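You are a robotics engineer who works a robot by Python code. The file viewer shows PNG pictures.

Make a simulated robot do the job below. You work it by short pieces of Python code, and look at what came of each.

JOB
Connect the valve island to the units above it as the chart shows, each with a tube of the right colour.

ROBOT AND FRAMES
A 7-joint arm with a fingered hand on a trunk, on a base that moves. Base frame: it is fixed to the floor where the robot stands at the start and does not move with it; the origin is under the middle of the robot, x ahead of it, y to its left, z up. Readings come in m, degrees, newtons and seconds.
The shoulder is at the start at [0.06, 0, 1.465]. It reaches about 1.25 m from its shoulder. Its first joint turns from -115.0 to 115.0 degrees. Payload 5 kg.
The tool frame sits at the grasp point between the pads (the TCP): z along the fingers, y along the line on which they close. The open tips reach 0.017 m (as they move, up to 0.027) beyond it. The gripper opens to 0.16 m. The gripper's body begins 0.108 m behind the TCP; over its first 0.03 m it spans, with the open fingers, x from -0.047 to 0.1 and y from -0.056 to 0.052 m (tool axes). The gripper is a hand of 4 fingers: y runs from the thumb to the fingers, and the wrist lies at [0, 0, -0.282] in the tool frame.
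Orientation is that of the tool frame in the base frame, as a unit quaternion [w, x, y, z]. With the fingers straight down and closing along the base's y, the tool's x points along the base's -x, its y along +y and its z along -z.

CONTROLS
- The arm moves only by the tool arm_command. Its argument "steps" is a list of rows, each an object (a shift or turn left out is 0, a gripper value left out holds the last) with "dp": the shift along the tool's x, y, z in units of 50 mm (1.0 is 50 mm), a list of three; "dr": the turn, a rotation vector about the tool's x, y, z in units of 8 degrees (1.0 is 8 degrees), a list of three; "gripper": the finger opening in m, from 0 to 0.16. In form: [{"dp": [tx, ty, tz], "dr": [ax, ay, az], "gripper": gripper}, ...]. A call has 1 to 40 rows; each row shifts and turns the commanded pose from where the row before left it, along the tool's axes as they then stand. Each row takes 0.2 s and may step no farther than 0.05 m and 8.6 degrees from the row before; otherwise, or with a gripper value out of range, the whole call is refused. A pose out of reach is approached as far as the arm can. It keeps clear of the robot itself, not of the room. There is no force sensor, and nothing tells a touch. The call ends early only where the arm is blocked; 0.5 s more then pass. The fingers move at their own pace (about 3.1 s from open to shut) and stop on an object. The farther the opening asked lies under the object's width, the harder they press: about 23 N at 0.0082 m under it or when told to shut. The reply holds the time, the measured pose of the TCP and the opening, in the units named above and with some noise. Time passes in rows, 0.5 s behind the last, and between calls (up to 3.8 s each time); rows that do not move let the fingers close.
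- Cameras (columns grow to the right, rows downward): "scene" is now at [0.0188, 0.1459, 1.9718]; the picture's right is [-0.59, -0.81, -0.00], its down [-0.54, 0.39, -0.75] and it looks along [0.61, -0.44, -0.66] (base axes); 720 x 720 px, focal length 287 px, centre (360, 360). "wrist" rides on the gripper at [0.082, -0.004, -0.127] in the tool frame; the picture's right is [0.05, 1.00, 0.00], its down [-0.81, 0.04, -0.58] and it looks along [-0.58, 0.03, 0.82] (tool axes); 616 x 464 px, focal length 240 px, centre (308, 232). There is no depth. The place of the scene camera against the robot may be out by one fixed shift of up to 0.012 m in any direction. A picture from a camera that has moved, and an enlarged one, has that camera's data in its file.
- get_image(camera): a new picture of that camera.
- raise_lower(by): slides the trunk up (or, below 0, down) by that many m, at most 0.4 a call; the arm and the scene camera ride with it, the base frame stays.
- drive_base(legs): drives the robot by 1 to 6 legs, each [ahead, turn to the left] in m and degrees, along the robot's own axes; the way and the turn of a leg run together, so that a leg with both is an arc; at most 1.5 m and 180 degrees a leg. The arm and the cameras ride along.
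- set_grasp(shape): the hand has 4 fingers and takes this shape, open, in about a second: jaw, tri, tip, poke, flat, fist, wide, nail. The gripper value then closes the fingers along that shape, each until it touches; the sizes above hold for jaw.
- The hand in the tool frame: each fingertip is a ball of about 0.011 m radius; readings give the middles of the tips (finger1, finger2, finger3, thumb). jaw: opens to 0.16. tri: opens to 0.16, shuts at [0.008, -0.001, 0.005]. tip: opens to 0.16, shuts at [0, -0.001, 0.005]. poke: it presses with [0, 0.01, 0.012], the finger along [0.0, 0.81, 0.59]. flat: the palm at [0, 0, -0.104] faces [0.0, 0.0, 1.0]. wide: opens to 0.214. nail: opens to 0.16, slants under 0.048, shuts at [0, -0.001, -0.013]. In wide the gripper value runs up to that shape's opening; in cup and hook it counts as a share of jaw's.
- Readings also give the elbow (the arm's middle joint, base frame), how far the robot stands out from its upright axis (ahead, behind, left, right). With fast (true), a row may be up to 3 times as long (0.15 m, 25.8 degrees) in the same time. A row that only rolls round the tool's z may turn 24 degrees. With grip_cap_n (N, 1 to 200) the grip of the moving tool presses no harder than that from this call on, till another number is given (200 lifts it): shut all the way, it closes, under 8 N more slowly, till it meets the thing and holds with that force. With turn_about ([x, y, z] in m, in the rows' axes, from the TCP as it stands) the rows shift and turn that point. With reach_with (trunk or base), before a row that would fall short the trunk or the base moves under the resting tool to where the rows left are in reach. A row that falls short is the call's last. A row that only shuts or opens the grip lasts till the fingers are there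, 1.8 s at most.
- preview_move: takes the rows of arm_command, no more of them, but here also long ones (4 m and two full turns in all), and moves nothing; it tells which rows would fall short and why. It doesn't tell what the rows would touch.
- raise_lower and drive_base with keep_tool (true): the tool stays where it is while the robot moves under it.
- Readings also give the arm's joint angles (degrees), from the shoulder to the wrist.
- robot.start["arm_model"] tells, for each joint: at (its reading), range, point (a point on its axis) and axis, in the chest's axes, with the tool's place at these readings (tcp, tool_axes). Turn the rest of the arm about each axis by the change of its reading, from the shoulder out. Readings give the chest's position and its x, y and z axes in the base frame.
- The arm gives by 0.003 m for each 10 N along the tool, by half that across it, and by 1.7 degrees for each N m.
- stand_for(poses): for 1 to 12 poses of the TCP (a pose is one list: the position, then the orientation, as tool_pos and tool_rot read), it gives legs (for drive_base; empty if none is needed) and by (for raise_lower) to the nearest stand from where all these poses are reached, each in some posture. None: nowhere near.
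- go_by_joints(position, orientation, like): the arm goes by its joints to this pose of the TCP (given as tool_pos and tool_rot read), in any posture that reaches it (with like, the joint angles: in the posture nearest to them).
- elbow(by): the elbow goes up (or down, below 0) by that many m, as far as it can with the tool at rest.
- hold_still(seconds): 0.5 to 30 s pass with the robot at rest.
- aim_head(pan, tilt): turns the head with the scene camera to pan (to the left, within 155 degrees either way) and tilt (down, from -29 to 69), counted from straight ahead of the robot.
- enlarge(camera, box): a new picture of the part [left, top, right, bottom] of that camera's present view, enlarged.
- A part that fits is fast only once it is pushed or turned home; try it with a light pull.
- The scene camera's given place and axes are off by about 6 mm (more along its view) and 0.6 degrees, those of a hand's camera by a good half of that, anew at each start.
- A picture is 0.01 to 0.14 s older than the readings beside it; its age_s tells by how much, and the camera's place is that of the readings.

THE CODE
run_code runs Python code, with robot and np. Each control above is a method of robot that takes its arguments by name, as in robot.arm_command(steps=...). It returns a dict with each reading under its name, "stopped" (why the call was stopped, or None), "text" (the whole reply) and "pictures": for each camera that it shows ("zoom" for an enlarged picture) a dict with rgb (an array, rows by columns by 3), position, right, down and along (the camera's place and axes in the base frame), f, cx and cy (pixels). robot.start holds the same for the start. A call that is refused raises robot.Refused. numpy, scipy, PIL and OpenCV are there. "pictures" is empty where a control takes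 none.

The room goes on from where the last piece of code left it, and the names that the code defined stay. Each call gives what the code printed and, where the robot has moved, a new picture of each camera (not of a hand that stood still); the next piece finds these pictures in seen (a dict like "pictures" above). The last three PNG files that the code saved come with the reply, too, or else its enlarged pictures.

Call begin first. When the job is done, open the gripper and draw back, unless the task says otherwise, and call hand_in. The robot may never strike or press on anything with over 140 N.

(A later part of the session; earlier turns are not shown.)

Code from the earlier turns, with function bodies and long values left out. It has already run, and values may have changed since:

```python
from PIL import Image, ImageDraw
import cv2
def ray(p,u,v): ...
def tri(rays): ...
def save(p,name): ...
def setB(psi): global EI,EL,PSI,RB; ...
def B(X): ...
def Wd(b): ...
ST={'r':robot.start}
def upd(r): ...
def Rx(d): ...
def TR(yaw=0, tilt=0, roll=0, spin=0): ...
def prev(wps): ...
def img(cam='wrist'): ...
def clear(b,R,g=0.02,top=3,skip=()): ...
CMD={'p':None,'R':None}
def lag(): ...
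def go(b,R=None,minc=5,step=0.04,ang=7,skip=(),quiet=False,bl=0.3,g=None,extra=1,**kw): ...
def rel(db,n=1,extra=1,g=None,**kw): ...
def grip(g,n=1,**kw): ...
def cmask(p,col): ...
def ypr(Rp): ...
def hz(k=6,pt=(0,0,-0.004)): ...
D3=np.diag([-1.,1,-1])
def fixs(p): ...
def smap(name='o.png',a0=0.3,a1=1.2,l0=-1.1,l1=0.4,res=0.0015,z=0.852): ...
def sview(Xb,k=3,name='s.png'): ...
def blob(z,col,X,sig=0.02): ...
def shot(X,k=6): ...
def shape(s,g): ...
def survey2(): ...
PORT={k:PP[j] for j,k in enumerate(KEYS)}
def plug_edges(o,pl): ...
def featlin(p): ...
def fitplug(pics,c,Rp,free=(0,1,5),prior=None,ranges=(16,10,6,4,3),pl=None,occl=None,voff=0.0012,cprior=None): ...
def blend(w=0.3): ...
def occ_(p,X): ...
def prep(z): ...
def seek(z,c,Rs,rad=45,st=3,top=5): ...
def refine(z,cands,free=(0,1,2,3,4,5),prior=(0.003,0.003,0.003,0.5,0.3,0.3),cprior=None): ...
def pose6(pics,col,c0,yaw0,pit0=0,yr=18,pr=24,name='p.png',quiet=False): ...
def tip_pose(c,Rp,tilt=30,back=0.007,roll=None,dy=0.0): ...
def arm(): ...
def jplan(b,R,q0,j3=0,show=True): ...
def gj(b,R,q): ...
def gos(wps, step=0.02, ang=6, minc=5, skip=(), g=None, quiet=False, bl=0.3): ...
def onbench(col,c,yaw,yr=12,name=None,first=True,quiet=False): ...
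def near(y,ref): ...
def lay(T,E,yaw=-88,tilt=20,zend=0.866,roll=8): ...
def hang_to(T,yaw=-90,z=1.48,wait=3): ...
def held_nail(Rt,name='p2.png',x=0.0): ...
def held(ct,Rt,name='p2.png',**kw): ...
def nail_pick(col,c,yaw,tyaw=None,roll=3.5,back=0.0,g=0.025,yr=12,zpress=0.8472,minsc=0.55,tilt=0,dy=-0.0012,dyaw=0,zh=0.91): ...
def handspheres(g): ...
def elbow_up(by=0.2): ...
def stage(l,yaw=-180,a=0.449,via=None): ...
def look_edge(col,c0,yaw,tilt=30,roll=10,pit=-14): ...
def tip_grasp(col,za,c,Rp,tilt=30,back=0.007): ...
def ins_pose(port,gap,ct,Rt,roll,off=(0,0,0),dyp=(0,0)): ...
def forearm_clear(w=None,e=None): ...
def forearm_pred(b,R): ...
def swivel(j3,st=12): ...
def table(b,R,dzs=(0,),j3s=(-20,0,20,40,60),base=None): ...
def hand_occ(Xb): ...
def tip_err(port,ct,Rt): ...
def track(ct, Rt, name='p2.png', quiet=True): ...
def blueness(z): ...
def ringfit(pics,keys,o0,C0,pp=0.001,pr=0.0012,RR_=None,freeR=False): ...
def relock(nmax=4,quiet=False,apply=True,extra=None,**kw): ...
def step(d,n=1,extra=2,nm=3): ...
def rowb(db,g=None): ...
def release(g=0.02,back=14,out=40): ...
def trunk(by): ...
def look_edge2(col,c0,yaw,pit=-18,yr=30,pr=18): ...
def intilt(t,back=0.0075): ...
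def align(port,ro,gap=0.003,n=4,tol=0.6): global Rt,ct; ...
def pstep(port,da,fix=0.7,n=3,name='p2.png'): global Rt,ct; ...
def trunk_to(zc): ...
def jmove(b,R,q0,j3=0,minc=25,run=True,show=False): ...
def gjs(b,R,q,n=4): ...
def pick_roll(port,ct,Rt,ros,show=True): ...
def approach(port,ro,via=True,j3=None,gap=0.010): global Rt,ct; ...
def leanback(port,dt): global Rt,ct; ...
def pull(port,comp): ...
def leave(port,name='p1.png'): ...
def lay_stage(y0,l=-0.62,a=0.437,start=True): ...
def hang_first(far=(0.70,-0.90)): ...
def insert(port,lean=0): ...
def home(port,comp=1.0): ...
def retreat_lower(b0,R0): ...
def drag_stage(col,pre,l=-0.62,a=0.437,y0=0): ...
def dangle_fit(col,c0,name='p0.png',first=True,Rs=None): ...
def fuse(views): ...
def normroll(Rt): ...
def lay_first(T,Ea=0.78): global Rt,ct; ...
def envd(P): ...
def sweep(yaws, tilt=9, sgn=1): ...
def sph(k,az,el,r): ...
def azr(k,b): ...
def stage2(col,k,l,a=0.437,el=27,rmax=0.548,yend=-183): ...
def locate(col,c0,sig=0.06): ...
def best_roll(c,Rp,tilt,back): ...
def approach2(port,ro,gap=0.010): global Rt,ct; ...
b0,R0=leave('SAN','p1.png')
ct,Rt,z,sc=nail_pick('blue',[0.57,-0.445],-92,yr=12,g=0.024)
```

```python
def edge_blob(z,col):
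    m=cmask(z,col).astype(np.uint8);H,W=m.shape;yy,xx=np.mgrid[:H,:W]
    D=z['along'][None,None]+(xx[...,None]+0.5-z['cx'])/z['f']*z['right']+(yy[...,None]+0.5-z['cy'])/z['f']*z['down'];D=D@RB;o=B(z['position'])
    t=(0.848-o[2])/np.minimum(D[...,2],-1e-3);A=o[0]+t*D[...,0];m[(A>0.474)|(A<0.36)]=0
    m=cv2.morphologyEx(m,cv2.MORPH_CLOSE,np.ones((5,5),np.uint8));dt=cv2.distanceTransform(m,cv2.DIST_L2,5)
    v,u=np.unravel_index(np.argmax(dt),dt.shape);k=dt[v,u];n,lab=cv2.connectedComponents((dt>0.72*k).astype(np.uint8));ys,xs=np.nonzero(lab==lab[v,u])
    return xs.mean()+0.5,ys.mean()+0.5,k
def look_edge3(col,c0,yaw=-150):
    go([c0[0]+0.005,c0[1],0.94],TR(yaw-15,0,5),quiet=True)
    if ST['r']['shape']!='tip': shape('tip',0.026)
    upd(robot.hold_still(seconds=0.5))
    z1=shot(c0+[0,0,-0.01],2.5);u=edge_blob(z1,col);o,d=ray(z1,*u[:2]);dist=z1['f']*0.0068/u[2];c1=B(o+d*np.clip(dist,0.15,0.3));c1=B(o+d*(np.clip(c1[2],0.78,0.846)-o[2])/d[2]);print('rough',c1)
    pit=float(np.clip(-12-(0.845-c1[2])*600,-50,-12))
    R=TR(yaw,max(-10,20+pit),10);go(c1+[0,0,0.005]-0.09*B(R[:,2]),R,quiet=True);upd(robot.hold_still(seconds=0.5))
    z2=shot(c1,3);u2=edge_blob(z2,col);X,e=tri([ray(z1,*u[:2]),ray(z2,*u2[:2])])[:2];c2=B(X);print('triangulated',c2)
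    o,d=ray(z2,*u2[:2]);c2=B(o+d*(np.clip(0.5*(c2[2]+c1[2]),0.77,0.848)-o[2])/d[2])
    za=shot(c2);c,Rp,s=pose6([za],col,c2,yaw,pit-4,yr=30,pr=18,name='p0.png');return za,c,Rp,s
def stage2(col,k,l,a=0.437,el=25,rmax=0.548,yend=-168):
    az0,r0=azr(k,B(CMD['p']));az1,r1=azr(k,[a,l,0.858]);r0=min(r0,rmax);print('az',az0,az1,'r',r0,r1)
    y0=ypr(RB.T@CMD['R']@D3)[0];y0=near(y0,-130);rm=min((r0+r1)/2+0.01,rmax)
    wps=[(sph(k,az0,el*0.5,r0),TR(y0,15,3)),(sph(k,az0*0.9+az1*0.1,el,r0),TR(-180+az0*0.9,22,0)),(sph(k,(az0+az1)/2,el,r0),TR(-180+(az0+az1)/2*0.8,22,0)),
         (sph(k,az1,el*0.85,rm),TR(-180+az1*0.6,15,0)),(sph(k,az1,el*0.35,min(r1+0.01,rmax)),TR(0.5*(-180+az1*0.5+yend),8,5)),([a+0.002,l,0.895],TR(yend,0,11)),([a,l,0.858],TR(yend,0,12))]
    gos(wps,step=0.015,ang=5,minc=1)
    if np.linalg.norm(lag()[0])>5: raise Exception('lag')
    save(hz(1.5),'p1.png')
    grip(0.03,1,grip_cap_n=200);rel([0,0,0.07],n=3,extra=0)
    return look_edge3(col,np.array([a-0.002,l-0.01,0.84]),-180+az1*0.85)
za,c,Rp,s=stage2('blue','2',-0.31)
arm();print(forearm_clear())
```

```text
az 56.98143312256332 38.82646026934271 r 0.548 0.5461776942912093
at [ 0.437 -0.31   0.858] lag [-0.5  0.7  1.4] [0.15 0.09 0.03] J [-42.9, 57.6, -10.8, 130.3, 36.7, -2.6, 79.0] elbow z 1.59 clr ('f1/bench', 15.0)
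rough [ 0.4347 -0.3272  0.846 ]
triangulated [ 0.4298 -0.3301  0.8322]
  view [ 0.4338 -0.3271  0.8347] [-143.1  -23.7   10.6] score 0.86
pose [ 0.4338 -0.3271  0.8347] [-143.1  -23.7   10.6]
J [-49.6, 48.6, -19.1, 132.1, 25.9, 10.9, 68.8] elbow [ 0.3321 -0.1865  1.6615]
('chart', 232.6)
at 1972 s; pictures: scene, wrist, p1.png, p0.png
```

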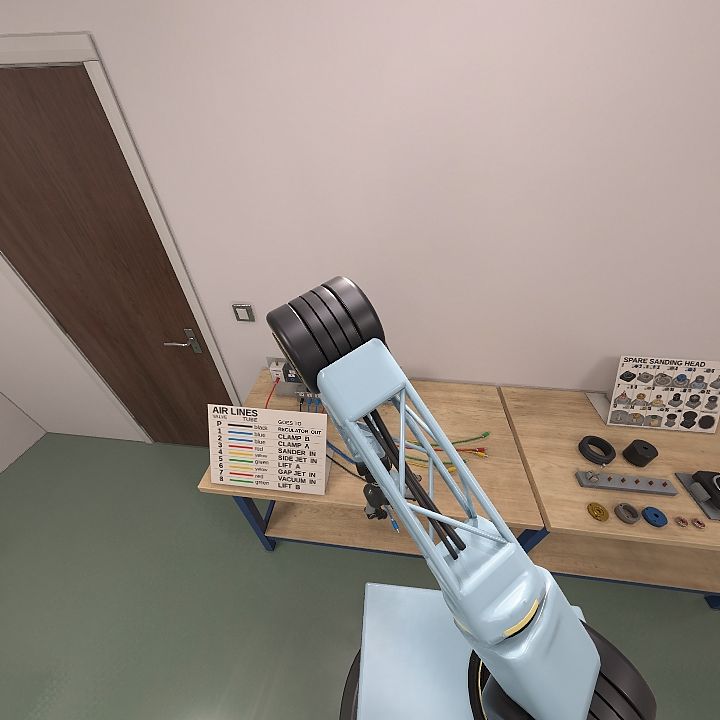

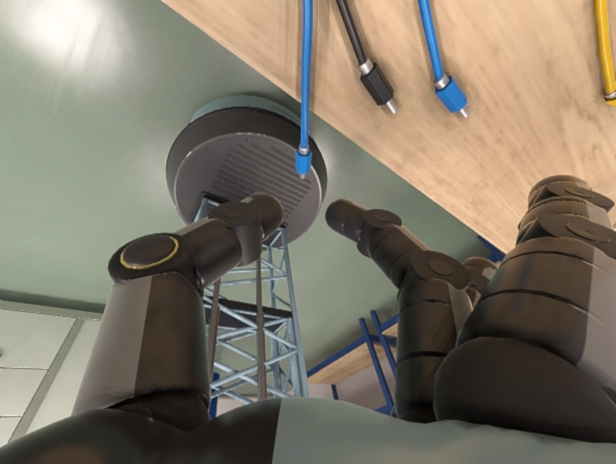

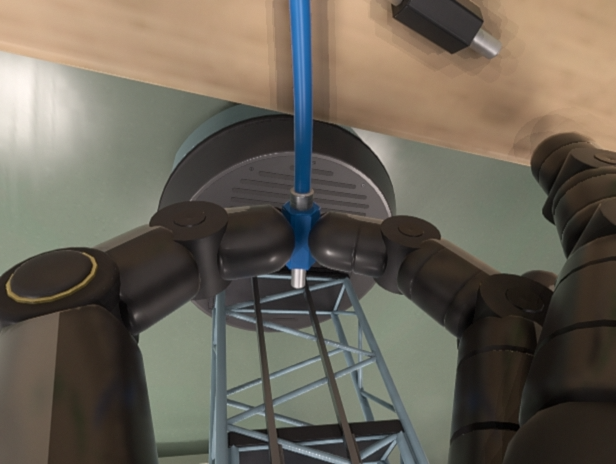

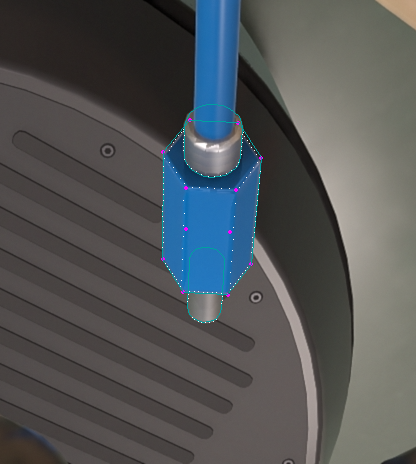

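```python
def grasp2(col,k,za,c,Rp,tilt):
    global ct,Rt
    ro=best_roll(c,Rp,tilt,0.007);b,R=tip_pose(c,Rp,tilt,0.007,ro);zt=B(R[:,2])
    print('roll',ro,clear(b,R,0.026,2),forearm_pred(b,R)[0],prev([(Wd(b-0.07*zt),R),(Wd(b),R)])[:60])
    go(b-0.065*zt,R,step=0.02,ang=5);print(forearm_clear())
    ct,Rt,z,sc=tip_grasp(col,za,c,Rp,tilt=tilt,back=0.007);Rt=normroll(Rt)
    az,r=azr(k,B(CMD['p']));y=near(ypr(Rp)[0],-160);print('radius',r)
    gos([(sph(k,az,8,min(r,0.54)),TR(y-5,5,10)),(sph(k,az+1,22,0.51),TR(max(y+5,-160),10,0))],step=0.012,ang=4);print(forearm_clear())
grasp2('blue','2',za,c,Rp,27)
for port in ('CA','CB','REG'): print(port,pick_roll(port,ct,Rt,range(40,72,4)))
```

```text
roll 39 [('f2/bench', 20.0), ('th/bench', 32.2)] ('chart', 187.1) every row is in reach
fingertips at the last pose, as now be
at [ 0.4227 -0.2869  0.8955] lag [-0.6  0.4 -1.2] [ 0.14  0.19 -0.01] J [-86.8, 70.5, -39.1, 126.2, 36.5, 18.3, 96.7] clr ('th/bench', 54.0)
('chart', 219.5)
plug [ 0.4328 -0.3282  0.8318] [-143.2  -23.2   10.6] score 0.82 roll 39
before closing [-6.9  0.  -0.3] score 0.78
opening 0.0111 0.0105
held rel [ -2.1 -25.3  25.2] pinch in plug [-7.4 -0.  -0.3] world [ 0.4321 -0.328   0.8668] [-145.9  -23.1   64. ] score 0.74
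radius 0.5535515746413867
at [ 0.5037 -0.2773  1.0845] lag [ 0.7  0.  -0.1] [-0.02  0.12 -0.31] J [-45.4, 33.8, -22.7, 123.4, 16.7, 36.0, 60.0] elbow z 1.75 clr ('th/bench', 35.8)
('chart', 280.3)
40 [('f3/nip', -1.8), ('f3/units', 2.9)] [('f3/units', 14.5)]
44 [('f3/nip', -1.8), ('f3/units', 7.4)] [('f3/units', 17.2)]
48 [('f3/nip', -1.8), ('f3/units', 11.5)] [('f3/units', 20.0)]
52 [('f3/nip', -0.1), ('f3/units', 15.2)] [('f3/units', 22.9)]
56 [('f3/nip', 4.6), ('f3/units', 18.6)] [('wrist/chart', 23.0)]
60 [('f3/nip', 10.5), ('f3/units', 21.5)] [('wrist/chart', 17.3)]
64 [('f3/nip', 16.9), ('f3/units', 24.0)] [('wrist/chart', 14.9)]
68 [('f3/nip', 16.8), ('f3/units', 26.0)] [('wrist/chart', 15.0)]
CA (60, 10.5)
40 [('f3/units', 2.9), ('f3/nip', 14.5)] [('f3/units', 14.5)]
44 [('f3/units', 7.4), ('f3/nip', 11.6)] [('f3/units', 17.2)]
48 [('f3/nip', 10.3), ('f3/units', 11.5)] [('f3/units', 20.1)]
52 [('f3/nip', 8.0), ('f3/units', 15.2)] [('f3/units', 22.9)]
56 [('f3/nip', 6.7), ('f3/units', 18.6)] [('f3/units', 25.5)]
60 [('f3/nip', 4.6), ('f3/units', 21.5)] [('f3/nip', 26.8)]
64 [('f3/nip', 3.6), ('f3/units', 24.0)] [('f3/nip', 26.4)]
68 [('f3/nip', 4.8), ('f3/units', 26.0)] [('f3/nip', 26.9)]
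CB (48, 10.3)
40 [('f3/units', 2.9), ('f3/nip', 3.8)] [('f3/units', 14.6)]
44 [('f3/units', 7.4), ('f3/nip', 8.1)] [('f3/units', 17.3)]
48 [('f3/nip', 7.8), ('f3/units', 11.5)] [('f3/units', 20.1)]
52 [('f3/nip', 6.1), ('f3/units', 15.2)] [('f3/units', 22.9)]
56 [('f3/nip', 4.6), ('f3/units', 18.6)] [('f3/nip', 25.1)]
60 [('f3/nip', 4.4), ('f3/units', 21.5)] [('f3/nip', 23.4)]
64 [('f3/nip', 3.0), ('f2/nip', 23.8)] [('f3/nip', 20.7)]
68 [('f3/nip', 3.9), ('f2/nip', 23.7)] [('f3/nip', 19.0)]
REG (48, 7.8)
at 1984 s; pictures: scene, wrist, p0.png, p1.png, p2.png
```

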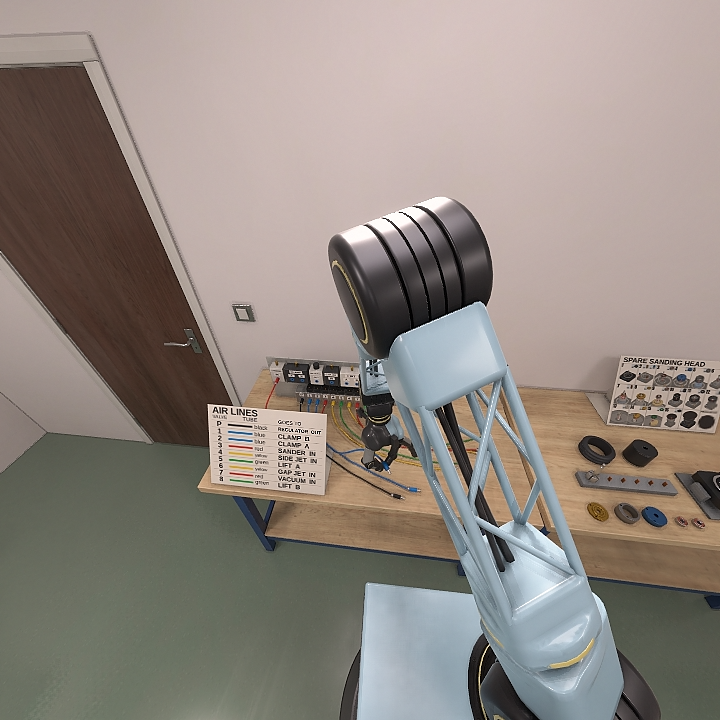

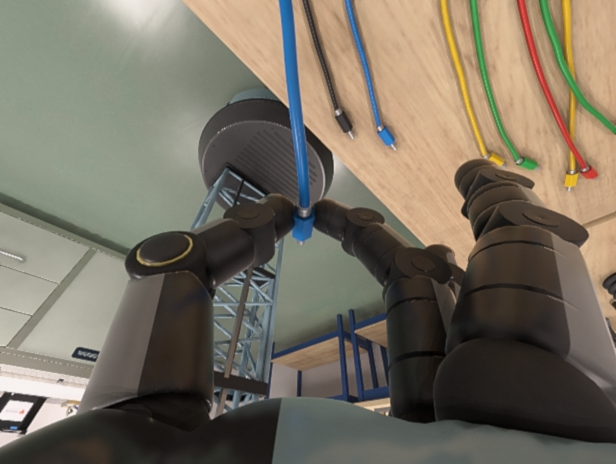

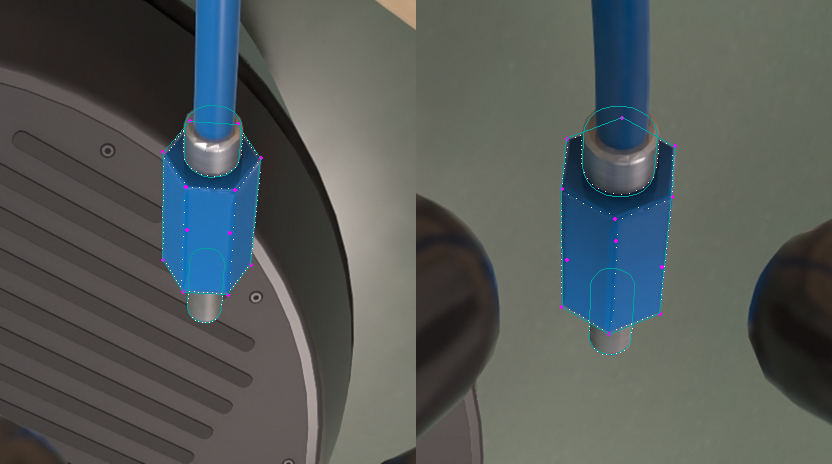

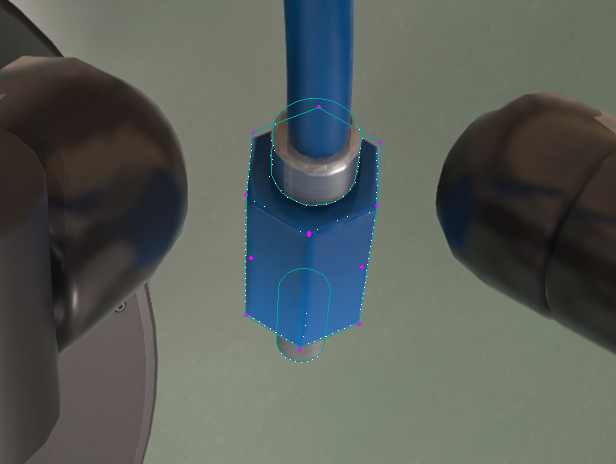

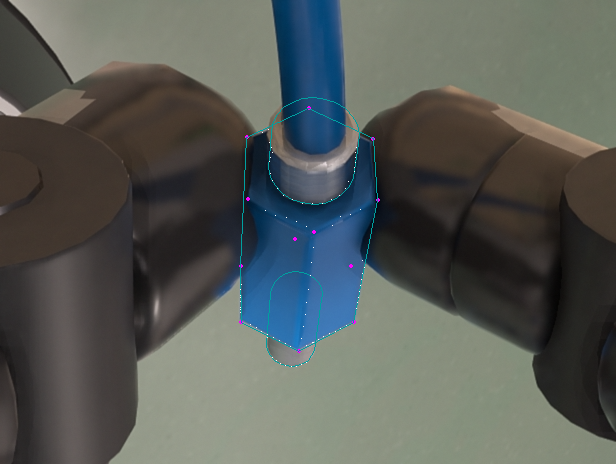

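```python
def rise2(k,port,ro,zc=1.13):
    global ct,Rt
    l=PORT[k][1]
    gos([(np.array([0.60,l-0.27,1.21]),TR(-115,28,0)),(np.array([0.72,l-0.18,1.27]),TR(-65,34,0)),(np.array([0.785,l-0.08,1.26]),TR(-10,30,0))],step=0.015,ang=5,minc=15)
    ct,Rt,z,sc=held(ct,Rt,'p2.png',pr=6,yr=4,rr=(-10,0,10),rad=30);Rt=normroll(Rt)
    z=sview([0.8,l-0.05,1.05],2.5,'s0.png')
    trunk_to(zc);swivel(0)
    b,R=ins_pose(port,0.01,ct,Rt,ro)
    gos([(np.array([0.80,min(l-0.03,b[1]-0.05)*0.5+0.5*(b[1]-0.05),1.22]),R)],step=0.012,ang=4,minc=15);print(forearm_clear())
rise2('2','CA',57)
print(pick_roll('CA',ct,Rt,range(52,66,3)))
b,R=ins_pose('CA',0.01,ct,Rt,57);print(forearm_pred(b,R))
```

```text
at [ 0.785  -0.0483  1.26  ] lag [0.3 0.9 0.5] [-0.01 -0.1   0.1 ] J [-41.2, 37.5, -5.0, 87.2, -31.3, 39.0, -19.6] elbow z 1.73 clr ('cam/chart', 125.1)
held rel [ -1.9 -22.4  24.5] pinch in plug [-7.   0.1 -0.4] world [ 0.7938 -0.051   1.2566] [-11.7   7.6  25.4] score 0.75
trunk None chest z 1.132 lag [-0.2  2.   0.8]
J [-39.0, 29.1, -1.9, 71.6, -24.3, 60.6, -33.0] elbow [ 0.2841 -0.3072  1.5471]
J [-39.0, 29.1, -1.9, 71.6, -24.3, 60.6, -33.0] elbow [ 0.2841 -0.3072  1.5471]
(array([-0.2,  2. ,  0.8]), array([ 0.1 , -0.07,  0.1 ])) ('chart', 335.3)
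at [0.8    0.0402 1.22  ] lag [-0.9  2.3  0. ] [0.1  0.05 0.23] J [9.1, 37.7, 51.6, 91.0, 26.2, 14.1, -79.6] elbow z 1.51 clr ('cam/chart', 120.4)
('chart', 225.4)
52 [('f3/nip', -1.8), ('f3/units', 14.6)] [('f3/units', 21.5)]
55 [('f3/nip', 1.6), ('f3/units', 17.2)] [('f3/units', 23.6)]
58 [('f3/nip', 5.9), ('f3/units', 19.5)] [('f3/units', 25.5)]
61 [('f3/nip', 10.5), ('palm/units', 20.0)] [('f3/units', 27.3)]
64 [('f3/nip', 15.3), ('palm/units', 20.0)] [('f3/units', 28.9)]
(64, 15.3)
(('chart', 49.4), array([ -1.,  60.,  49.,  82.,  21.,   3., -86.]))
at 2000 s; pictures: scene, wrist, p2.png, s0.png
```

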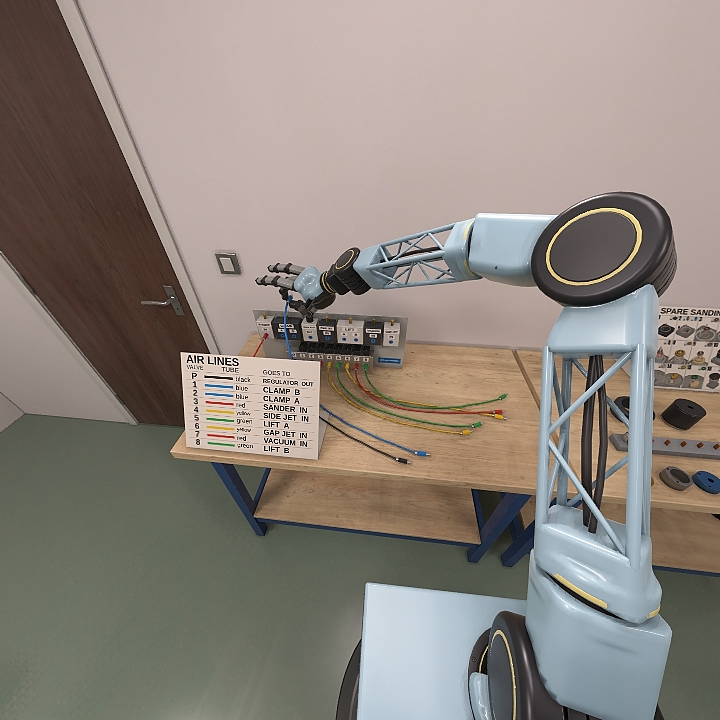

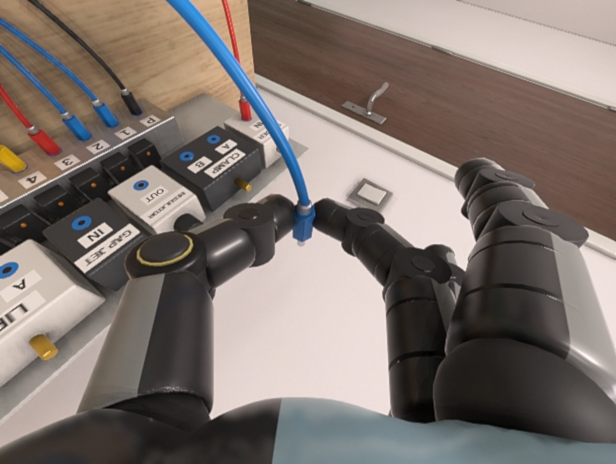

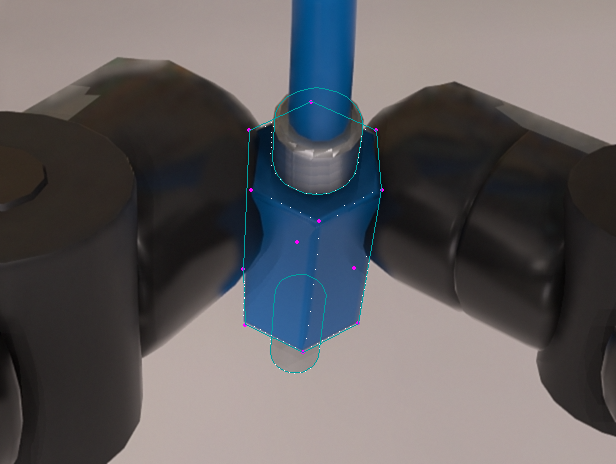

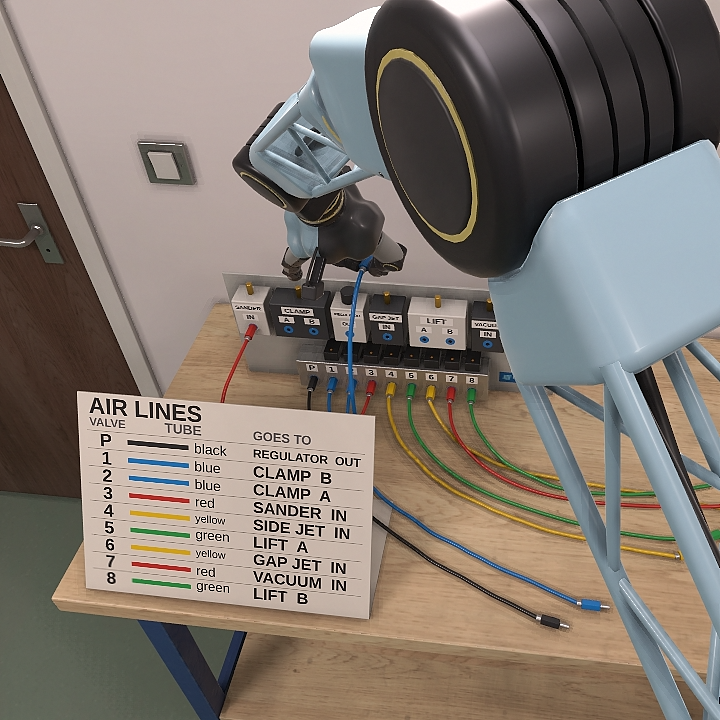

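```python
def approach3(port,ro,gap=0.010):
    global ct,Rt
    ct,Rt,z,sc=held(ct,Rt,'p2.png',pr=3,yr=0,rr=(-10,0,10),rad=20,quiet=True)
    b,R=ins_pose(port,gap,ct,Rt,ro);w2=np.array([0.835,b[1]-0.01,1.09]);fp=forearm_pred(w2,R);print(fp)
    if fp[0][1]<20: raise Exception('forearm')
    gos([(w2,R)],step=0.012,ang=4,minc=8)
    r=relock();ct,Rt,z,sc=held(ct,Rt,'p2.png',pr=3,yr=0,rr=(-10,0,10),rad=20)
    b,R=ins_pose(port,gap,ct,Rt,ro);fp=forearm_pred(b,R);print(forearm_clear(),fp)
    if fp[0][1]<12: raise Exception('forearm')
    go(b,R,step=0.010,bl=0,minc=5)
RO=61
approach3('CA',RO)
ok=align('CA',RO,n=5)
```

```text
(('chart', 90.8), array([  4.,  56.,  54.,  84.,  22.,   6., -86.]))
at [0.835  0.1178 1.09  ] lag [1.2 1.2 0.4] [-0.13 -0.34 -0.15] J [3.4, 56.1, 54.3, 84.2, 21.2, 5.2, -84.5] elbow z 1.39 clr ('th/units', 44.1)
rings {'SAN': 26, 'P': 26, '1': 25, '2': 25} hand off by [-0.2  0.5 -0.7] [-0.03 -0.2  -0.09] dR 0.00
held rel [ -1.2 -21.3  23.7] pinch in plug [-7.6  0.3  0.3] world [0.8441 0.1229 1.0857] [ 0.4  0.1 84.6] score 0.77
('chart', 89.2) (('chart', 51.2), array([  3.,  64.,  56.,  82.,  18.,   2., -88.]))
at [0.8476 0.1276 1.0175] lag [0.3 0.  1.1] [ 0.34 -0.04  0.53] J [3.3, 64.3, 56.3, 82.3, 17.3, 2.2, -87.2] clr ('f3/units', 25.9)
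align CA dev [-0.3 -0.5  0.4] tip [-10.4   -0.13   0.34] [ 0.6 -0.2] rel [ -1.2 -21.5  23.3] sc 0.79 ('chart', 53.2)
align CA dev [ 0.4  0.1 -0.1] tip [-2.63  0.11 -0.08] [ 0.8 -0.2] rel [ -1.2 -21.7  23.6] sc 0.80 ('chart', 58.9)
at 2008 s; pictures: scene, wrist, p2.png
```

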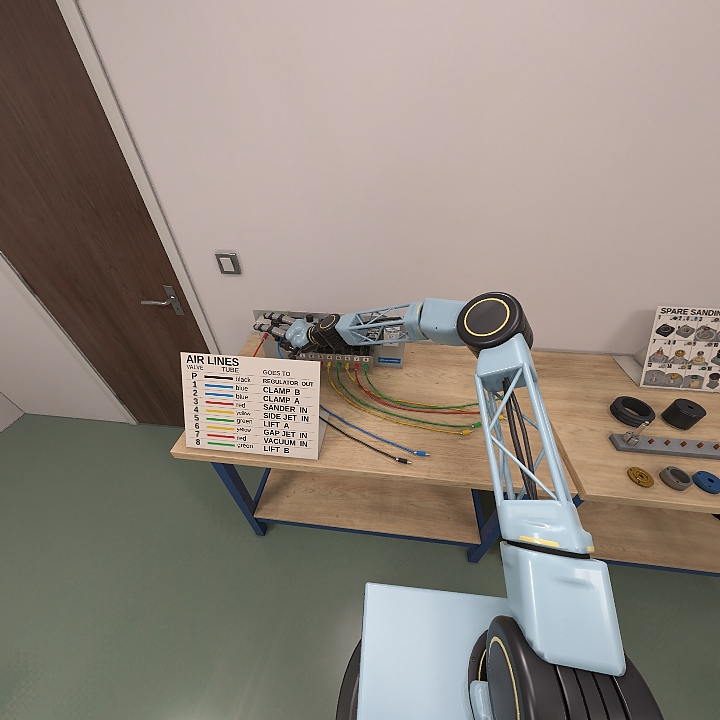

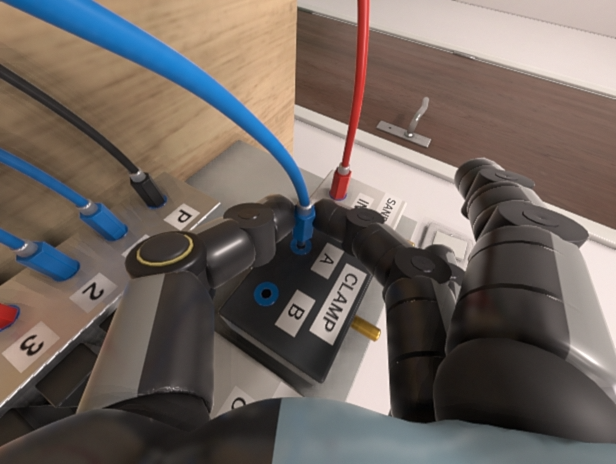

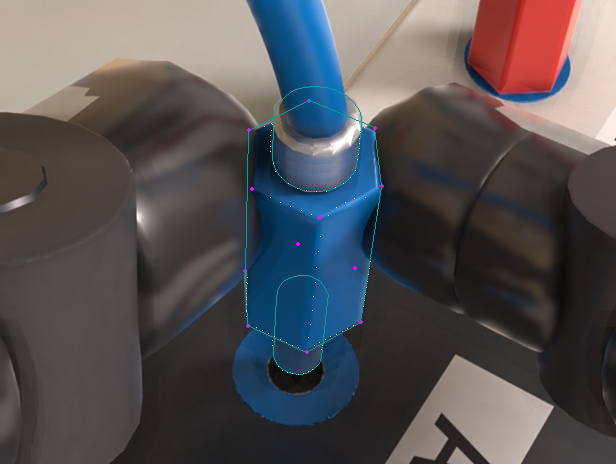

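```python
insert('CA');print(lag())
b0,R0=leave('CA','p1.png');print(forearm_clear())
def retreat_upper(b0,R0):
    gos([(np.array([0.835,b0[1]-0.075,1.09]),R0),(np.array([0.81,b0[1]-0.14,1.20]),R0),(np.array([0.78,b0[1]-0.22,1.22]),TR(0,12,20)),(np.array([0.74,min(b0[1]-0.28,-0.25),1.18]),TR(0,0,0))],quiet=True,minc=8)
    trunk_to(1.36)
retreat_upper(b0,R0)
save(img('wrist'),'p0.png')
```

```text
push 6.8 dev [ 0.5  0.3 -0. ] tip [ 4.73  0.84 -0.23] [ 1.7 -0.4] rel [ -1.  -22.5  23.3] pinch [-7.5  0.3  0.2] sc 0.78 op 0.0104
push 5.5 dev [-3.1  0.3 -0.2] tip [ 7.06  0.99 -0.32] [ 2.1 -0.5] rel [ -0.9 -22.8  23.6] pinch [-7.4  0.3  0.2] sc 0.80 op 0.0104
Traceback (most recent call last):
  File "code199", line 1, in <module>
    insert('CA');print(lag())
    ~~~~~~^^^^^^
  File "code152", line 6, in insert
    if m<2.5: raise Exception('stem sticks')
              ^^^^^^^^^^^^^^^^^^^^^^^^^^^^^^
Exception: stem sticks
at 2010 s; pictures: scene, wrist, p2.png, p1.png
```

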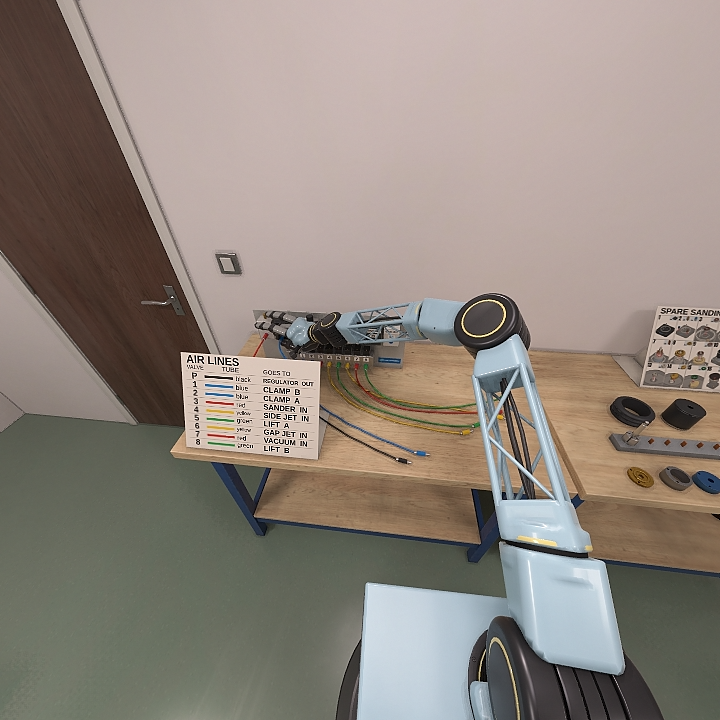

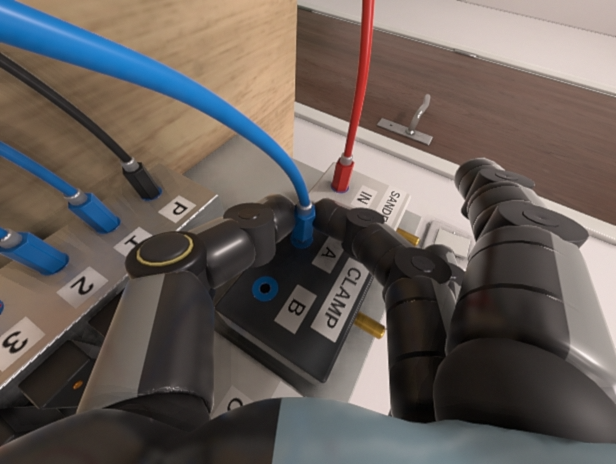

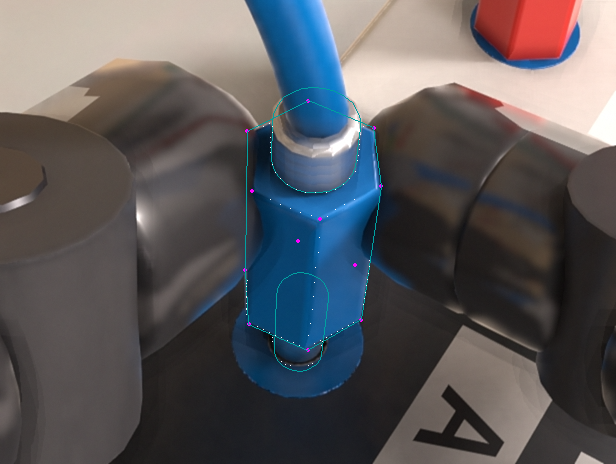

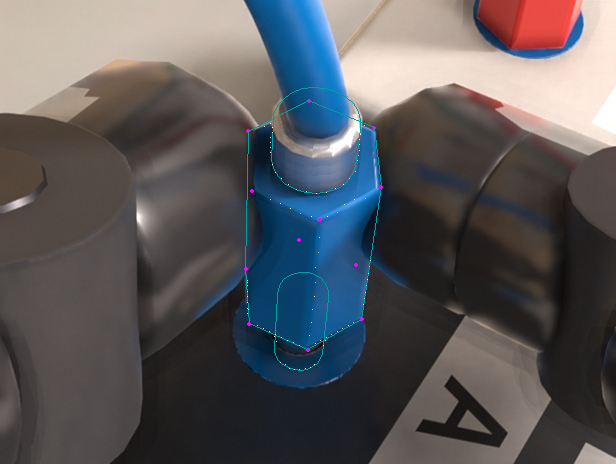

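```python
def straighten(port):
    global ct,Rt
    e,ang=tip_err(port,ct,Rt);d=np.array([0,ang[0],ang[1]])*0.026*np.pi/180*0.8
    rel(d,n=1,extra=2);r=relock(nmax=3,quiet=True);ct,Rt,z,sc=track(ct,Rt,'p2.png');print('straighten',np.round(d*1000,1),'dev',np.round(r[2]*1000,1),tip_err(port,ct,Rt))
print(ST['r']['fingertips'],clear(B(CMD['p']),CMD['R'],0.012,4),lag())
straighten('CA')
ok,comp=home('CA',2.2)
```

```text
[[0.0295, 0.0949, 0.0037], [-0.0001, 0.0131, 0.006], [-0.0301, 0.0947, 0.0052], [-0.0004, -0.017, 0.0027]] [('th/units', 14.1), ('f3/nip', 14.7), ('f2/units', 15.2), ('f3/units', 21.7)] (array([0.3, 0.6, 1.3]), array([-0.02,  0.02, -0.05]))
straighten [ 0.   0.8 -0.2] dev [ 1.3 -0.6 -0.2] (array([ 8.27,  0.92, -0.47]), array([ 2. , -0.5]))
push 3.0 dev [-1.1  0.4  0.3] tip [10.22  0.99 -0.38] [ 1.6 -0.7] rel [ -1.  -22.5  23.5] pinch [-7.4  0.3  0.3] sc 0.74 op 0.0105
push 3.0 dev [-1.5  1.  -0. ] tip [11.83  0.97 -0.38] [-0.2 -0.6] rel [ -1.8 -21.1  23.3] pinch [-7.4  0.3  0.5] sc 0.75 op 0.0105
push 3.0 dev [-1.7  0.6  0.3] tip [13.01  1.16 -0.44] [-1.2 -0.8] rel [ -2.4 -20.2  22.7] pinch [-7.4  0.5  0.6] sc 0.73 op 0.0105
push 2.0 dev [ 0.9 -0.3 -0.2] tip [15.9   0.86 -0.57] [-0.9 -0.8] rel [ -2.4 -20.5  21.8] pinch [-7.3  0.5  0.5] sc 0.68 op 0.0104
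push 2.0 dev [-1.2 -0.   0.1] tip [16.57  1.04 -0.65] [-0.8 -1. ] rel [ -2.3 -20.6  22.4] pinch [-7.3  0.5  0.5] sc 0.67 op 0.0104
home True click True compression 6.8 [-0.0301, 0.0947, 0.0052] [('th/units', 4.6), ('f2/units', 5.5)]
at 2016 s; pictures: scene, wrist, p2.png, p1.png
```

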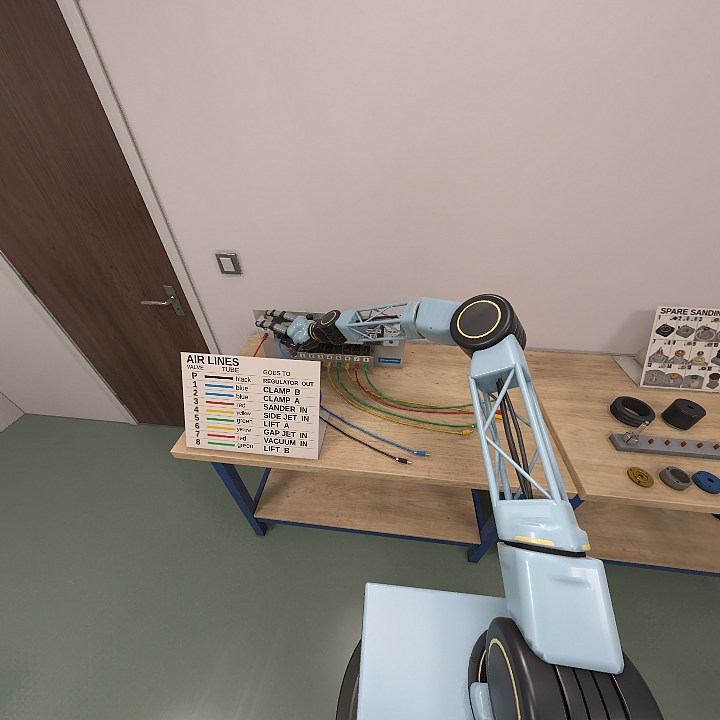

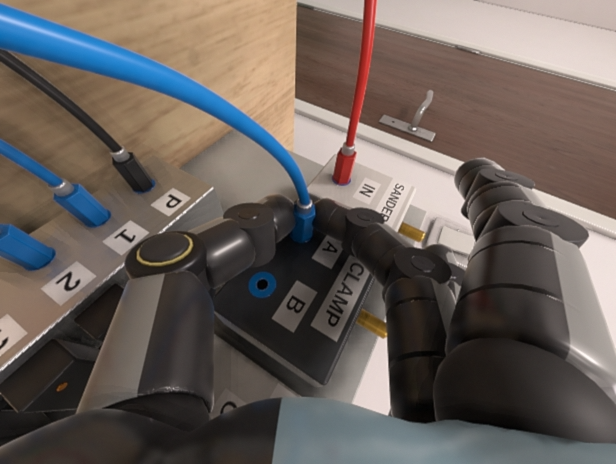

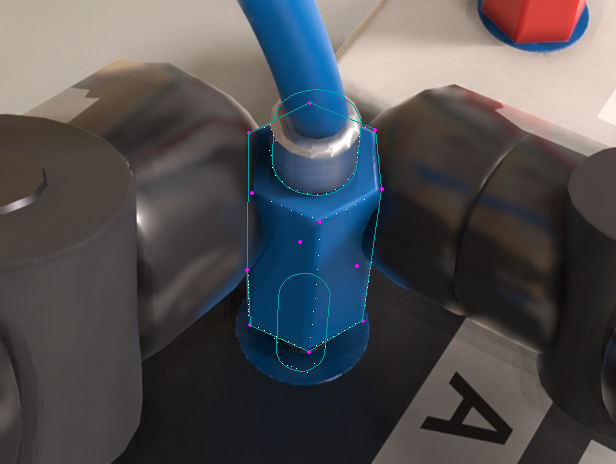

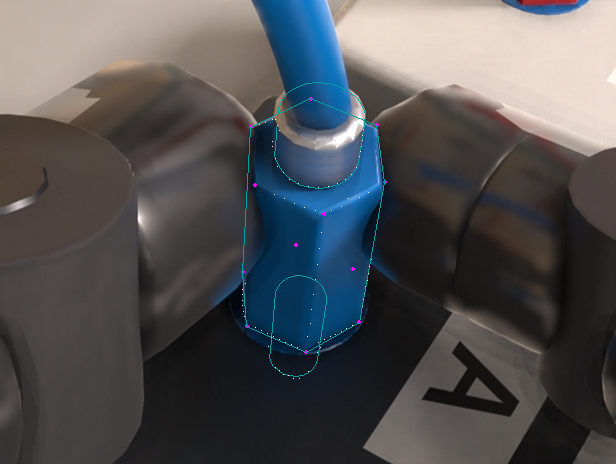

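```python
def insert(port,lean=0):
    e,ang=tip_err(port,ct,Rt);da=4.2-e[0]
    m,e,ang=pstep(port,da);comp=da-m
    if not(m>da-2 and e[0]>2 and np.abs(ang).max()<3.5): raise Exception('stem not entering')
    m,e,ang=pstep(port,5.5,fix=0.3,name='p1.png');comp=max(0.5,comp*0.5+5.5-m)
    if m<1.5: raise Exception('stem sticks')
    if lean: leanback(port,lean)
    ok,comp=home(port,comp)
    if not ok: raise Exception('not home')
    if not pull(port,comp): raise Exception('pull failed')
    print('LATCHED',port)
assert pull('CA',5.6)
b0,R0=leave('CA','p1.png');print(forearm_clear())
def retreat_upper(b0,R0):
    gos([(np.array([0.835,b0[1]-0.075,1.09]),R0),(np.array([0.81,b0[1]-0.14,1.20]),R0),(np.array([0.78,b0[1]-0.22,1.22]),TR(0,12,20)),(np.array([0.74,min(b0[1]-0.28,-0.25),1.18]),TR(0,0,0))],quiet=True,minc=8)
    trunk_to(1.36)
retreat_upper(b0,R0)
z=sview([0.75,-0.08,0.92],3.5,'s0.png')
```

```text
push -5.6 dev [ 5.1 -0.5 -0.3] tip [15.96 -0.61 -0.01] [-1.7 -0.5] rel [ -2.5 -19.8  23.2] pinch [-7.1 -0.  -0.1] sc 0.65 op 0.0103
push -3.0 dev [ 2.6 -0.5 -0. ] tip [15.49 -0.99  0.26] [-1.  -0.2] rel [ -1.9 -20.5  23.7] pinch [-7.  -0.1 -0.4] sc 0.66 op 0.0103
pull: hand moved 0.9 of 8.6
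[[0.0298, 0.1236, -0.0154], [0.0, 0.021, 0.0077], [-0.03, 0.1224, -0.0136], [0.0008, -0.0216, 0.004]] (array([-1.8, -0. ,  1.7]), array([-0.05,  0.2 ,  0.1 ]))
rings {'CB': 39, 'CA': 16, 'SAN': 22, 'REG': 24} hand off by [-1.5 -0.7  1.1] [0.07 0.05 0.09] dR 0.10
('chart', 72.9)
trunk None chest z 1.360 lag [ 0.3 -0.8 -0.2]
J [-5.7, 38.6, 18.1, 93.5, -14.4, 50.4, -59.9] elbow [ 0.4091 -0.4364  1.7239]
at 2031 s; pictures: scene, wrist, p2.png, p1.png, s0.png
```

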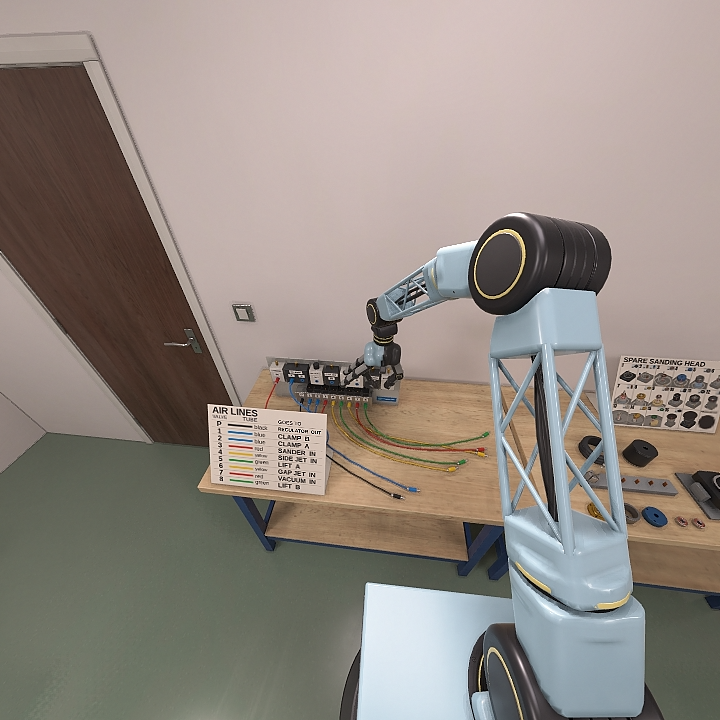

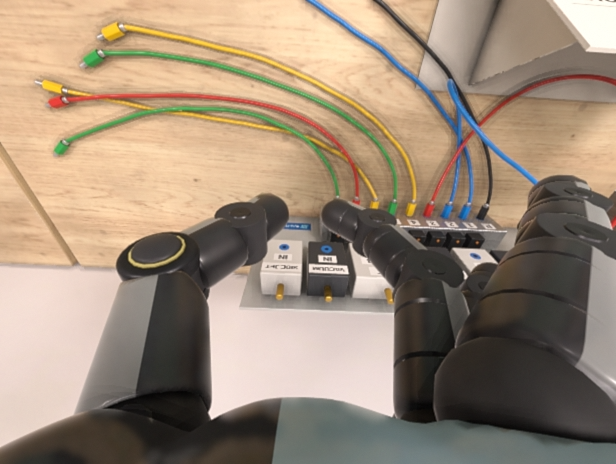

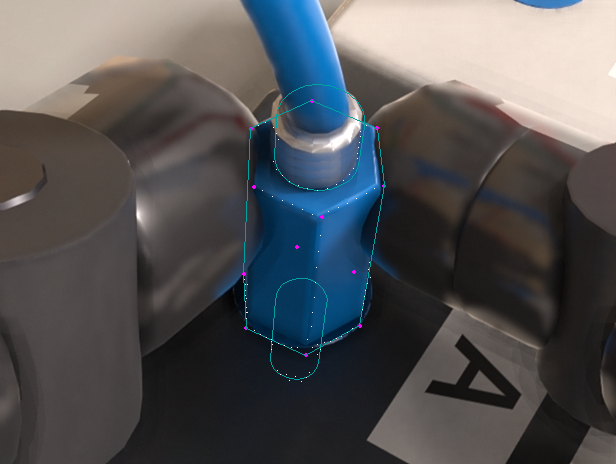

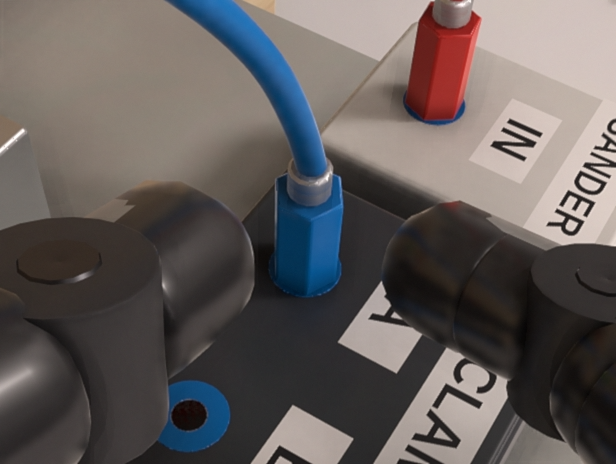

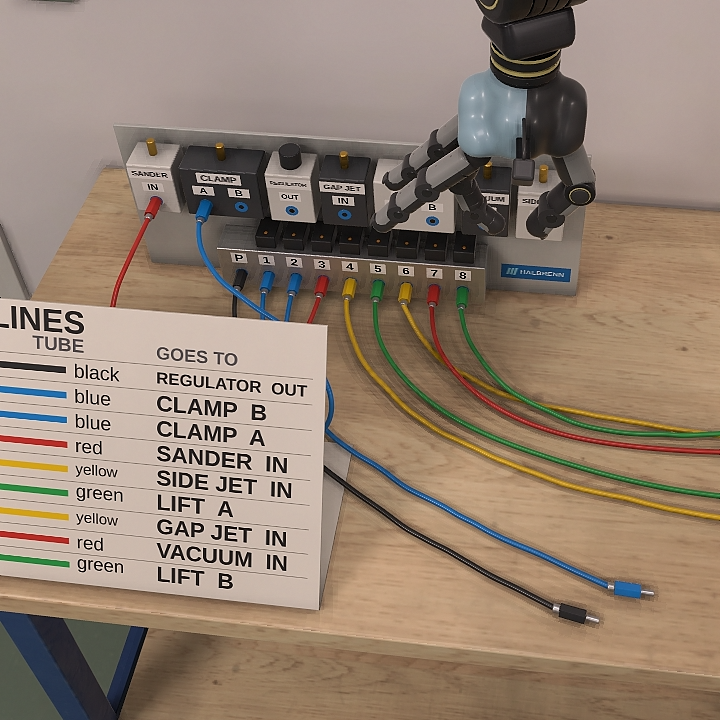

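```python
gos([([0.60,-0.38,1.04],TR(-60,0,0)),([0.545,-0.39,0.96],TR(-92,0,3.5))],step=0.025,ang=7,quiet=True,minc=15)
ct,Rt,z,sc=nail_pick('blue',[0.545,-0.388],-92,yr=12,g=0.024)
sweep([-104,-116,-135]);Image.open('p1.png').save('p2.png')
za,c,Rp,s=stage2('blue','1',-0.275,el=20,rmax=0.545)
arm();print(forearm_clear())
```

```text
plug [ 0.5483 -0.3846  0.855 ] -93.1 score 0.83
plug [ 0.5485 -0.3855  0.855 ] -93.0 score 0.85
down lag [-1.1  0.6  1.4] opening 0.0091 0.0042
held rel [-0.   0.9 -3.6] pinch in plug [-0.1  2.8 -7.5] world [ 0.5465 -0.3854  0.8813] [-93.1   0.9  -0.1] score 0.67
az 54.12073222144057 38.91642017253606 r 0.545 0.5468974202875976
at [ 0.437 -0.275  0.858] lag [-0.6  1.   0.9] [0.2  0.36 0.23] J [-50.3, 58.5, -14.7, 127.5, 64.7, 2.9, 55.7] elbow z 1.58 clr ('f1/bench', 14.6)
rough [ 0.4367 -0.3006  0.846 ]
triangulated [ 0.4306 -0.3042  0.8312]
  view [ 0.4338 -0.301   0.8332] [-137.5  -24.2  -19.2] score 0.86
pose [ 0.4338 -0.301   0.8332] [-137.5  -24.2  -19.2]
J [-62.7, 52.9, -31.1, 129.8, 54.6, 19.6, 44.9] elbow [ 0.2743 -0.1185  1.6325]
('chart', 217.8)
at 2071 s; pictures: scene, wrist, p2.png, p1.png, p0.png
```

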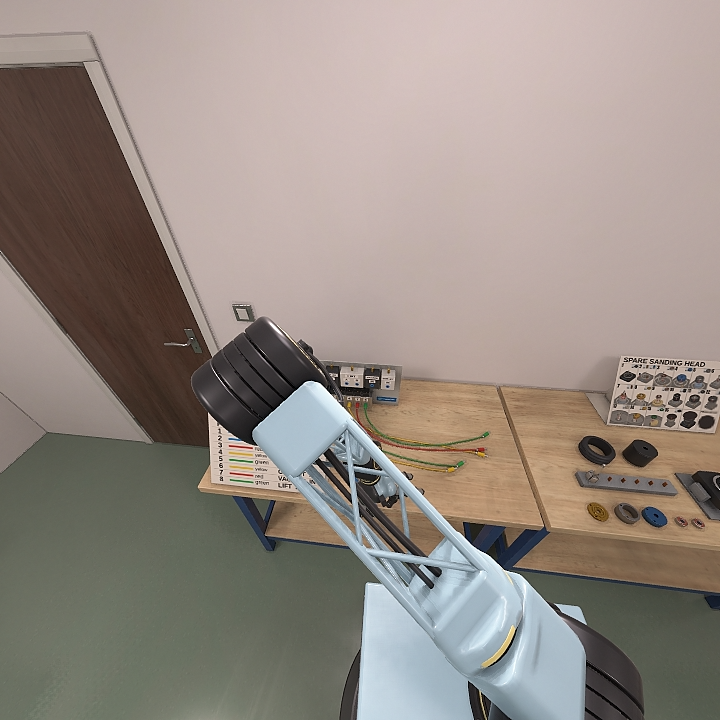

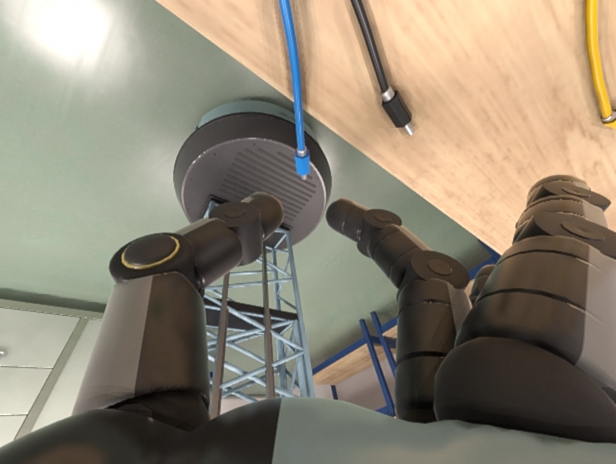

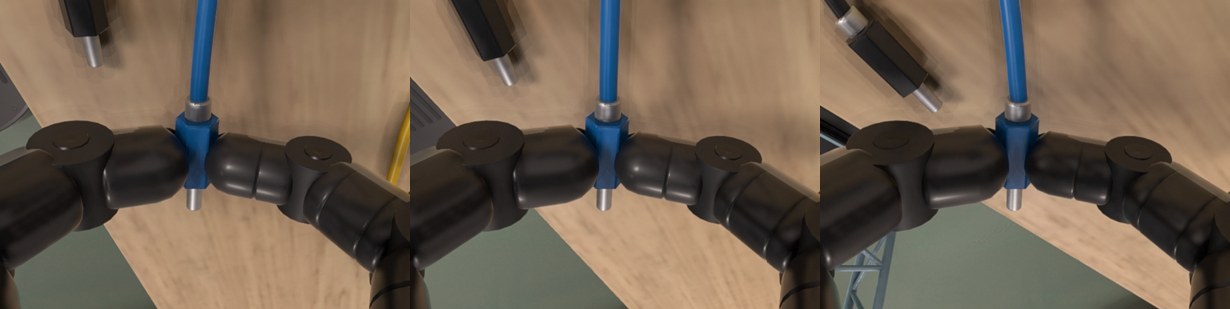

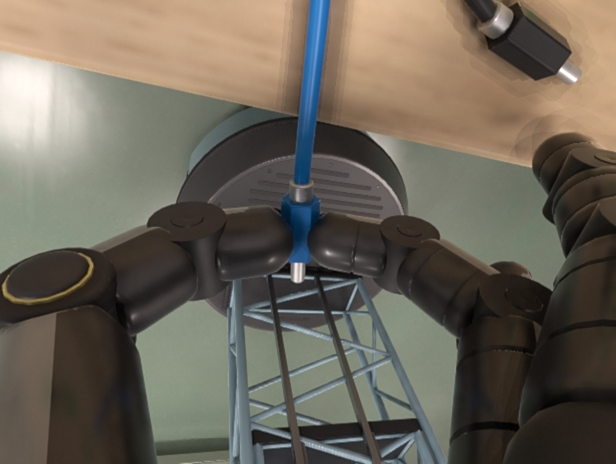

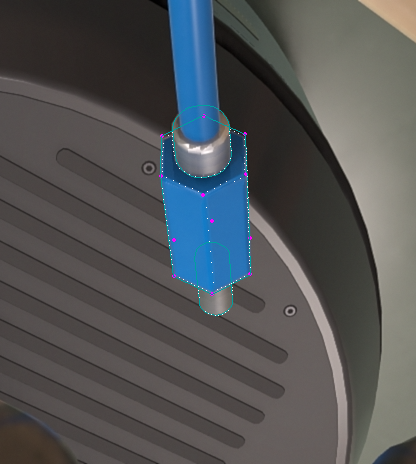

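```python
grasp2('blue','1',za,c,Rp,28)
z=sview([0.68,-0.1,0.95],3.5,'s0.png')
```

```text
roll 18 [('f2/bench', 10.4), ('f1/bench', 30.4)] ('chart', 201.2) every row is in reach
fingertips at the last pose, as now be
at [ 0.43   -0.2796  0.9037] lag [-0.8 -0.2  0.6] [ 0.02  0.04 -0.09] J [-60.5, 54.9, -22.0, 132.1, 60.4, 3.0, 42.5] clr ('f2/bench', 54.2)
('chart', 230.6)
plug [ 0.4327 -0.3019  0.8323] [-137.5  -24.    41.3] score 0.82 roll 18
before closing [-7.   1.5  0.2] score 0.80
opening 0.0086 0.0086
held rel [ -2.  -26.7  21.8] pinch in plug [-7.5 -0.5 -0.9] world [ 0.4314 -0.3011  0.8671] [-139.8  -23.3   39.8] score 0.73
radius 0.5599527586669509
at [ 0.5079 -0.246   1.0845] lag [0.9 1.1 0.2] [-0.19 -0.24 -0.18] J [-64.4, 41.4, -43.0, 121.0, 35.9, 42.4, 40.5] elbow z 1.71 clr ('f2/bench', 31.9)
('chart', 262.4)
at 2083 s; pictures: scene, wrist, p1.png, p2.png, s0.png
```

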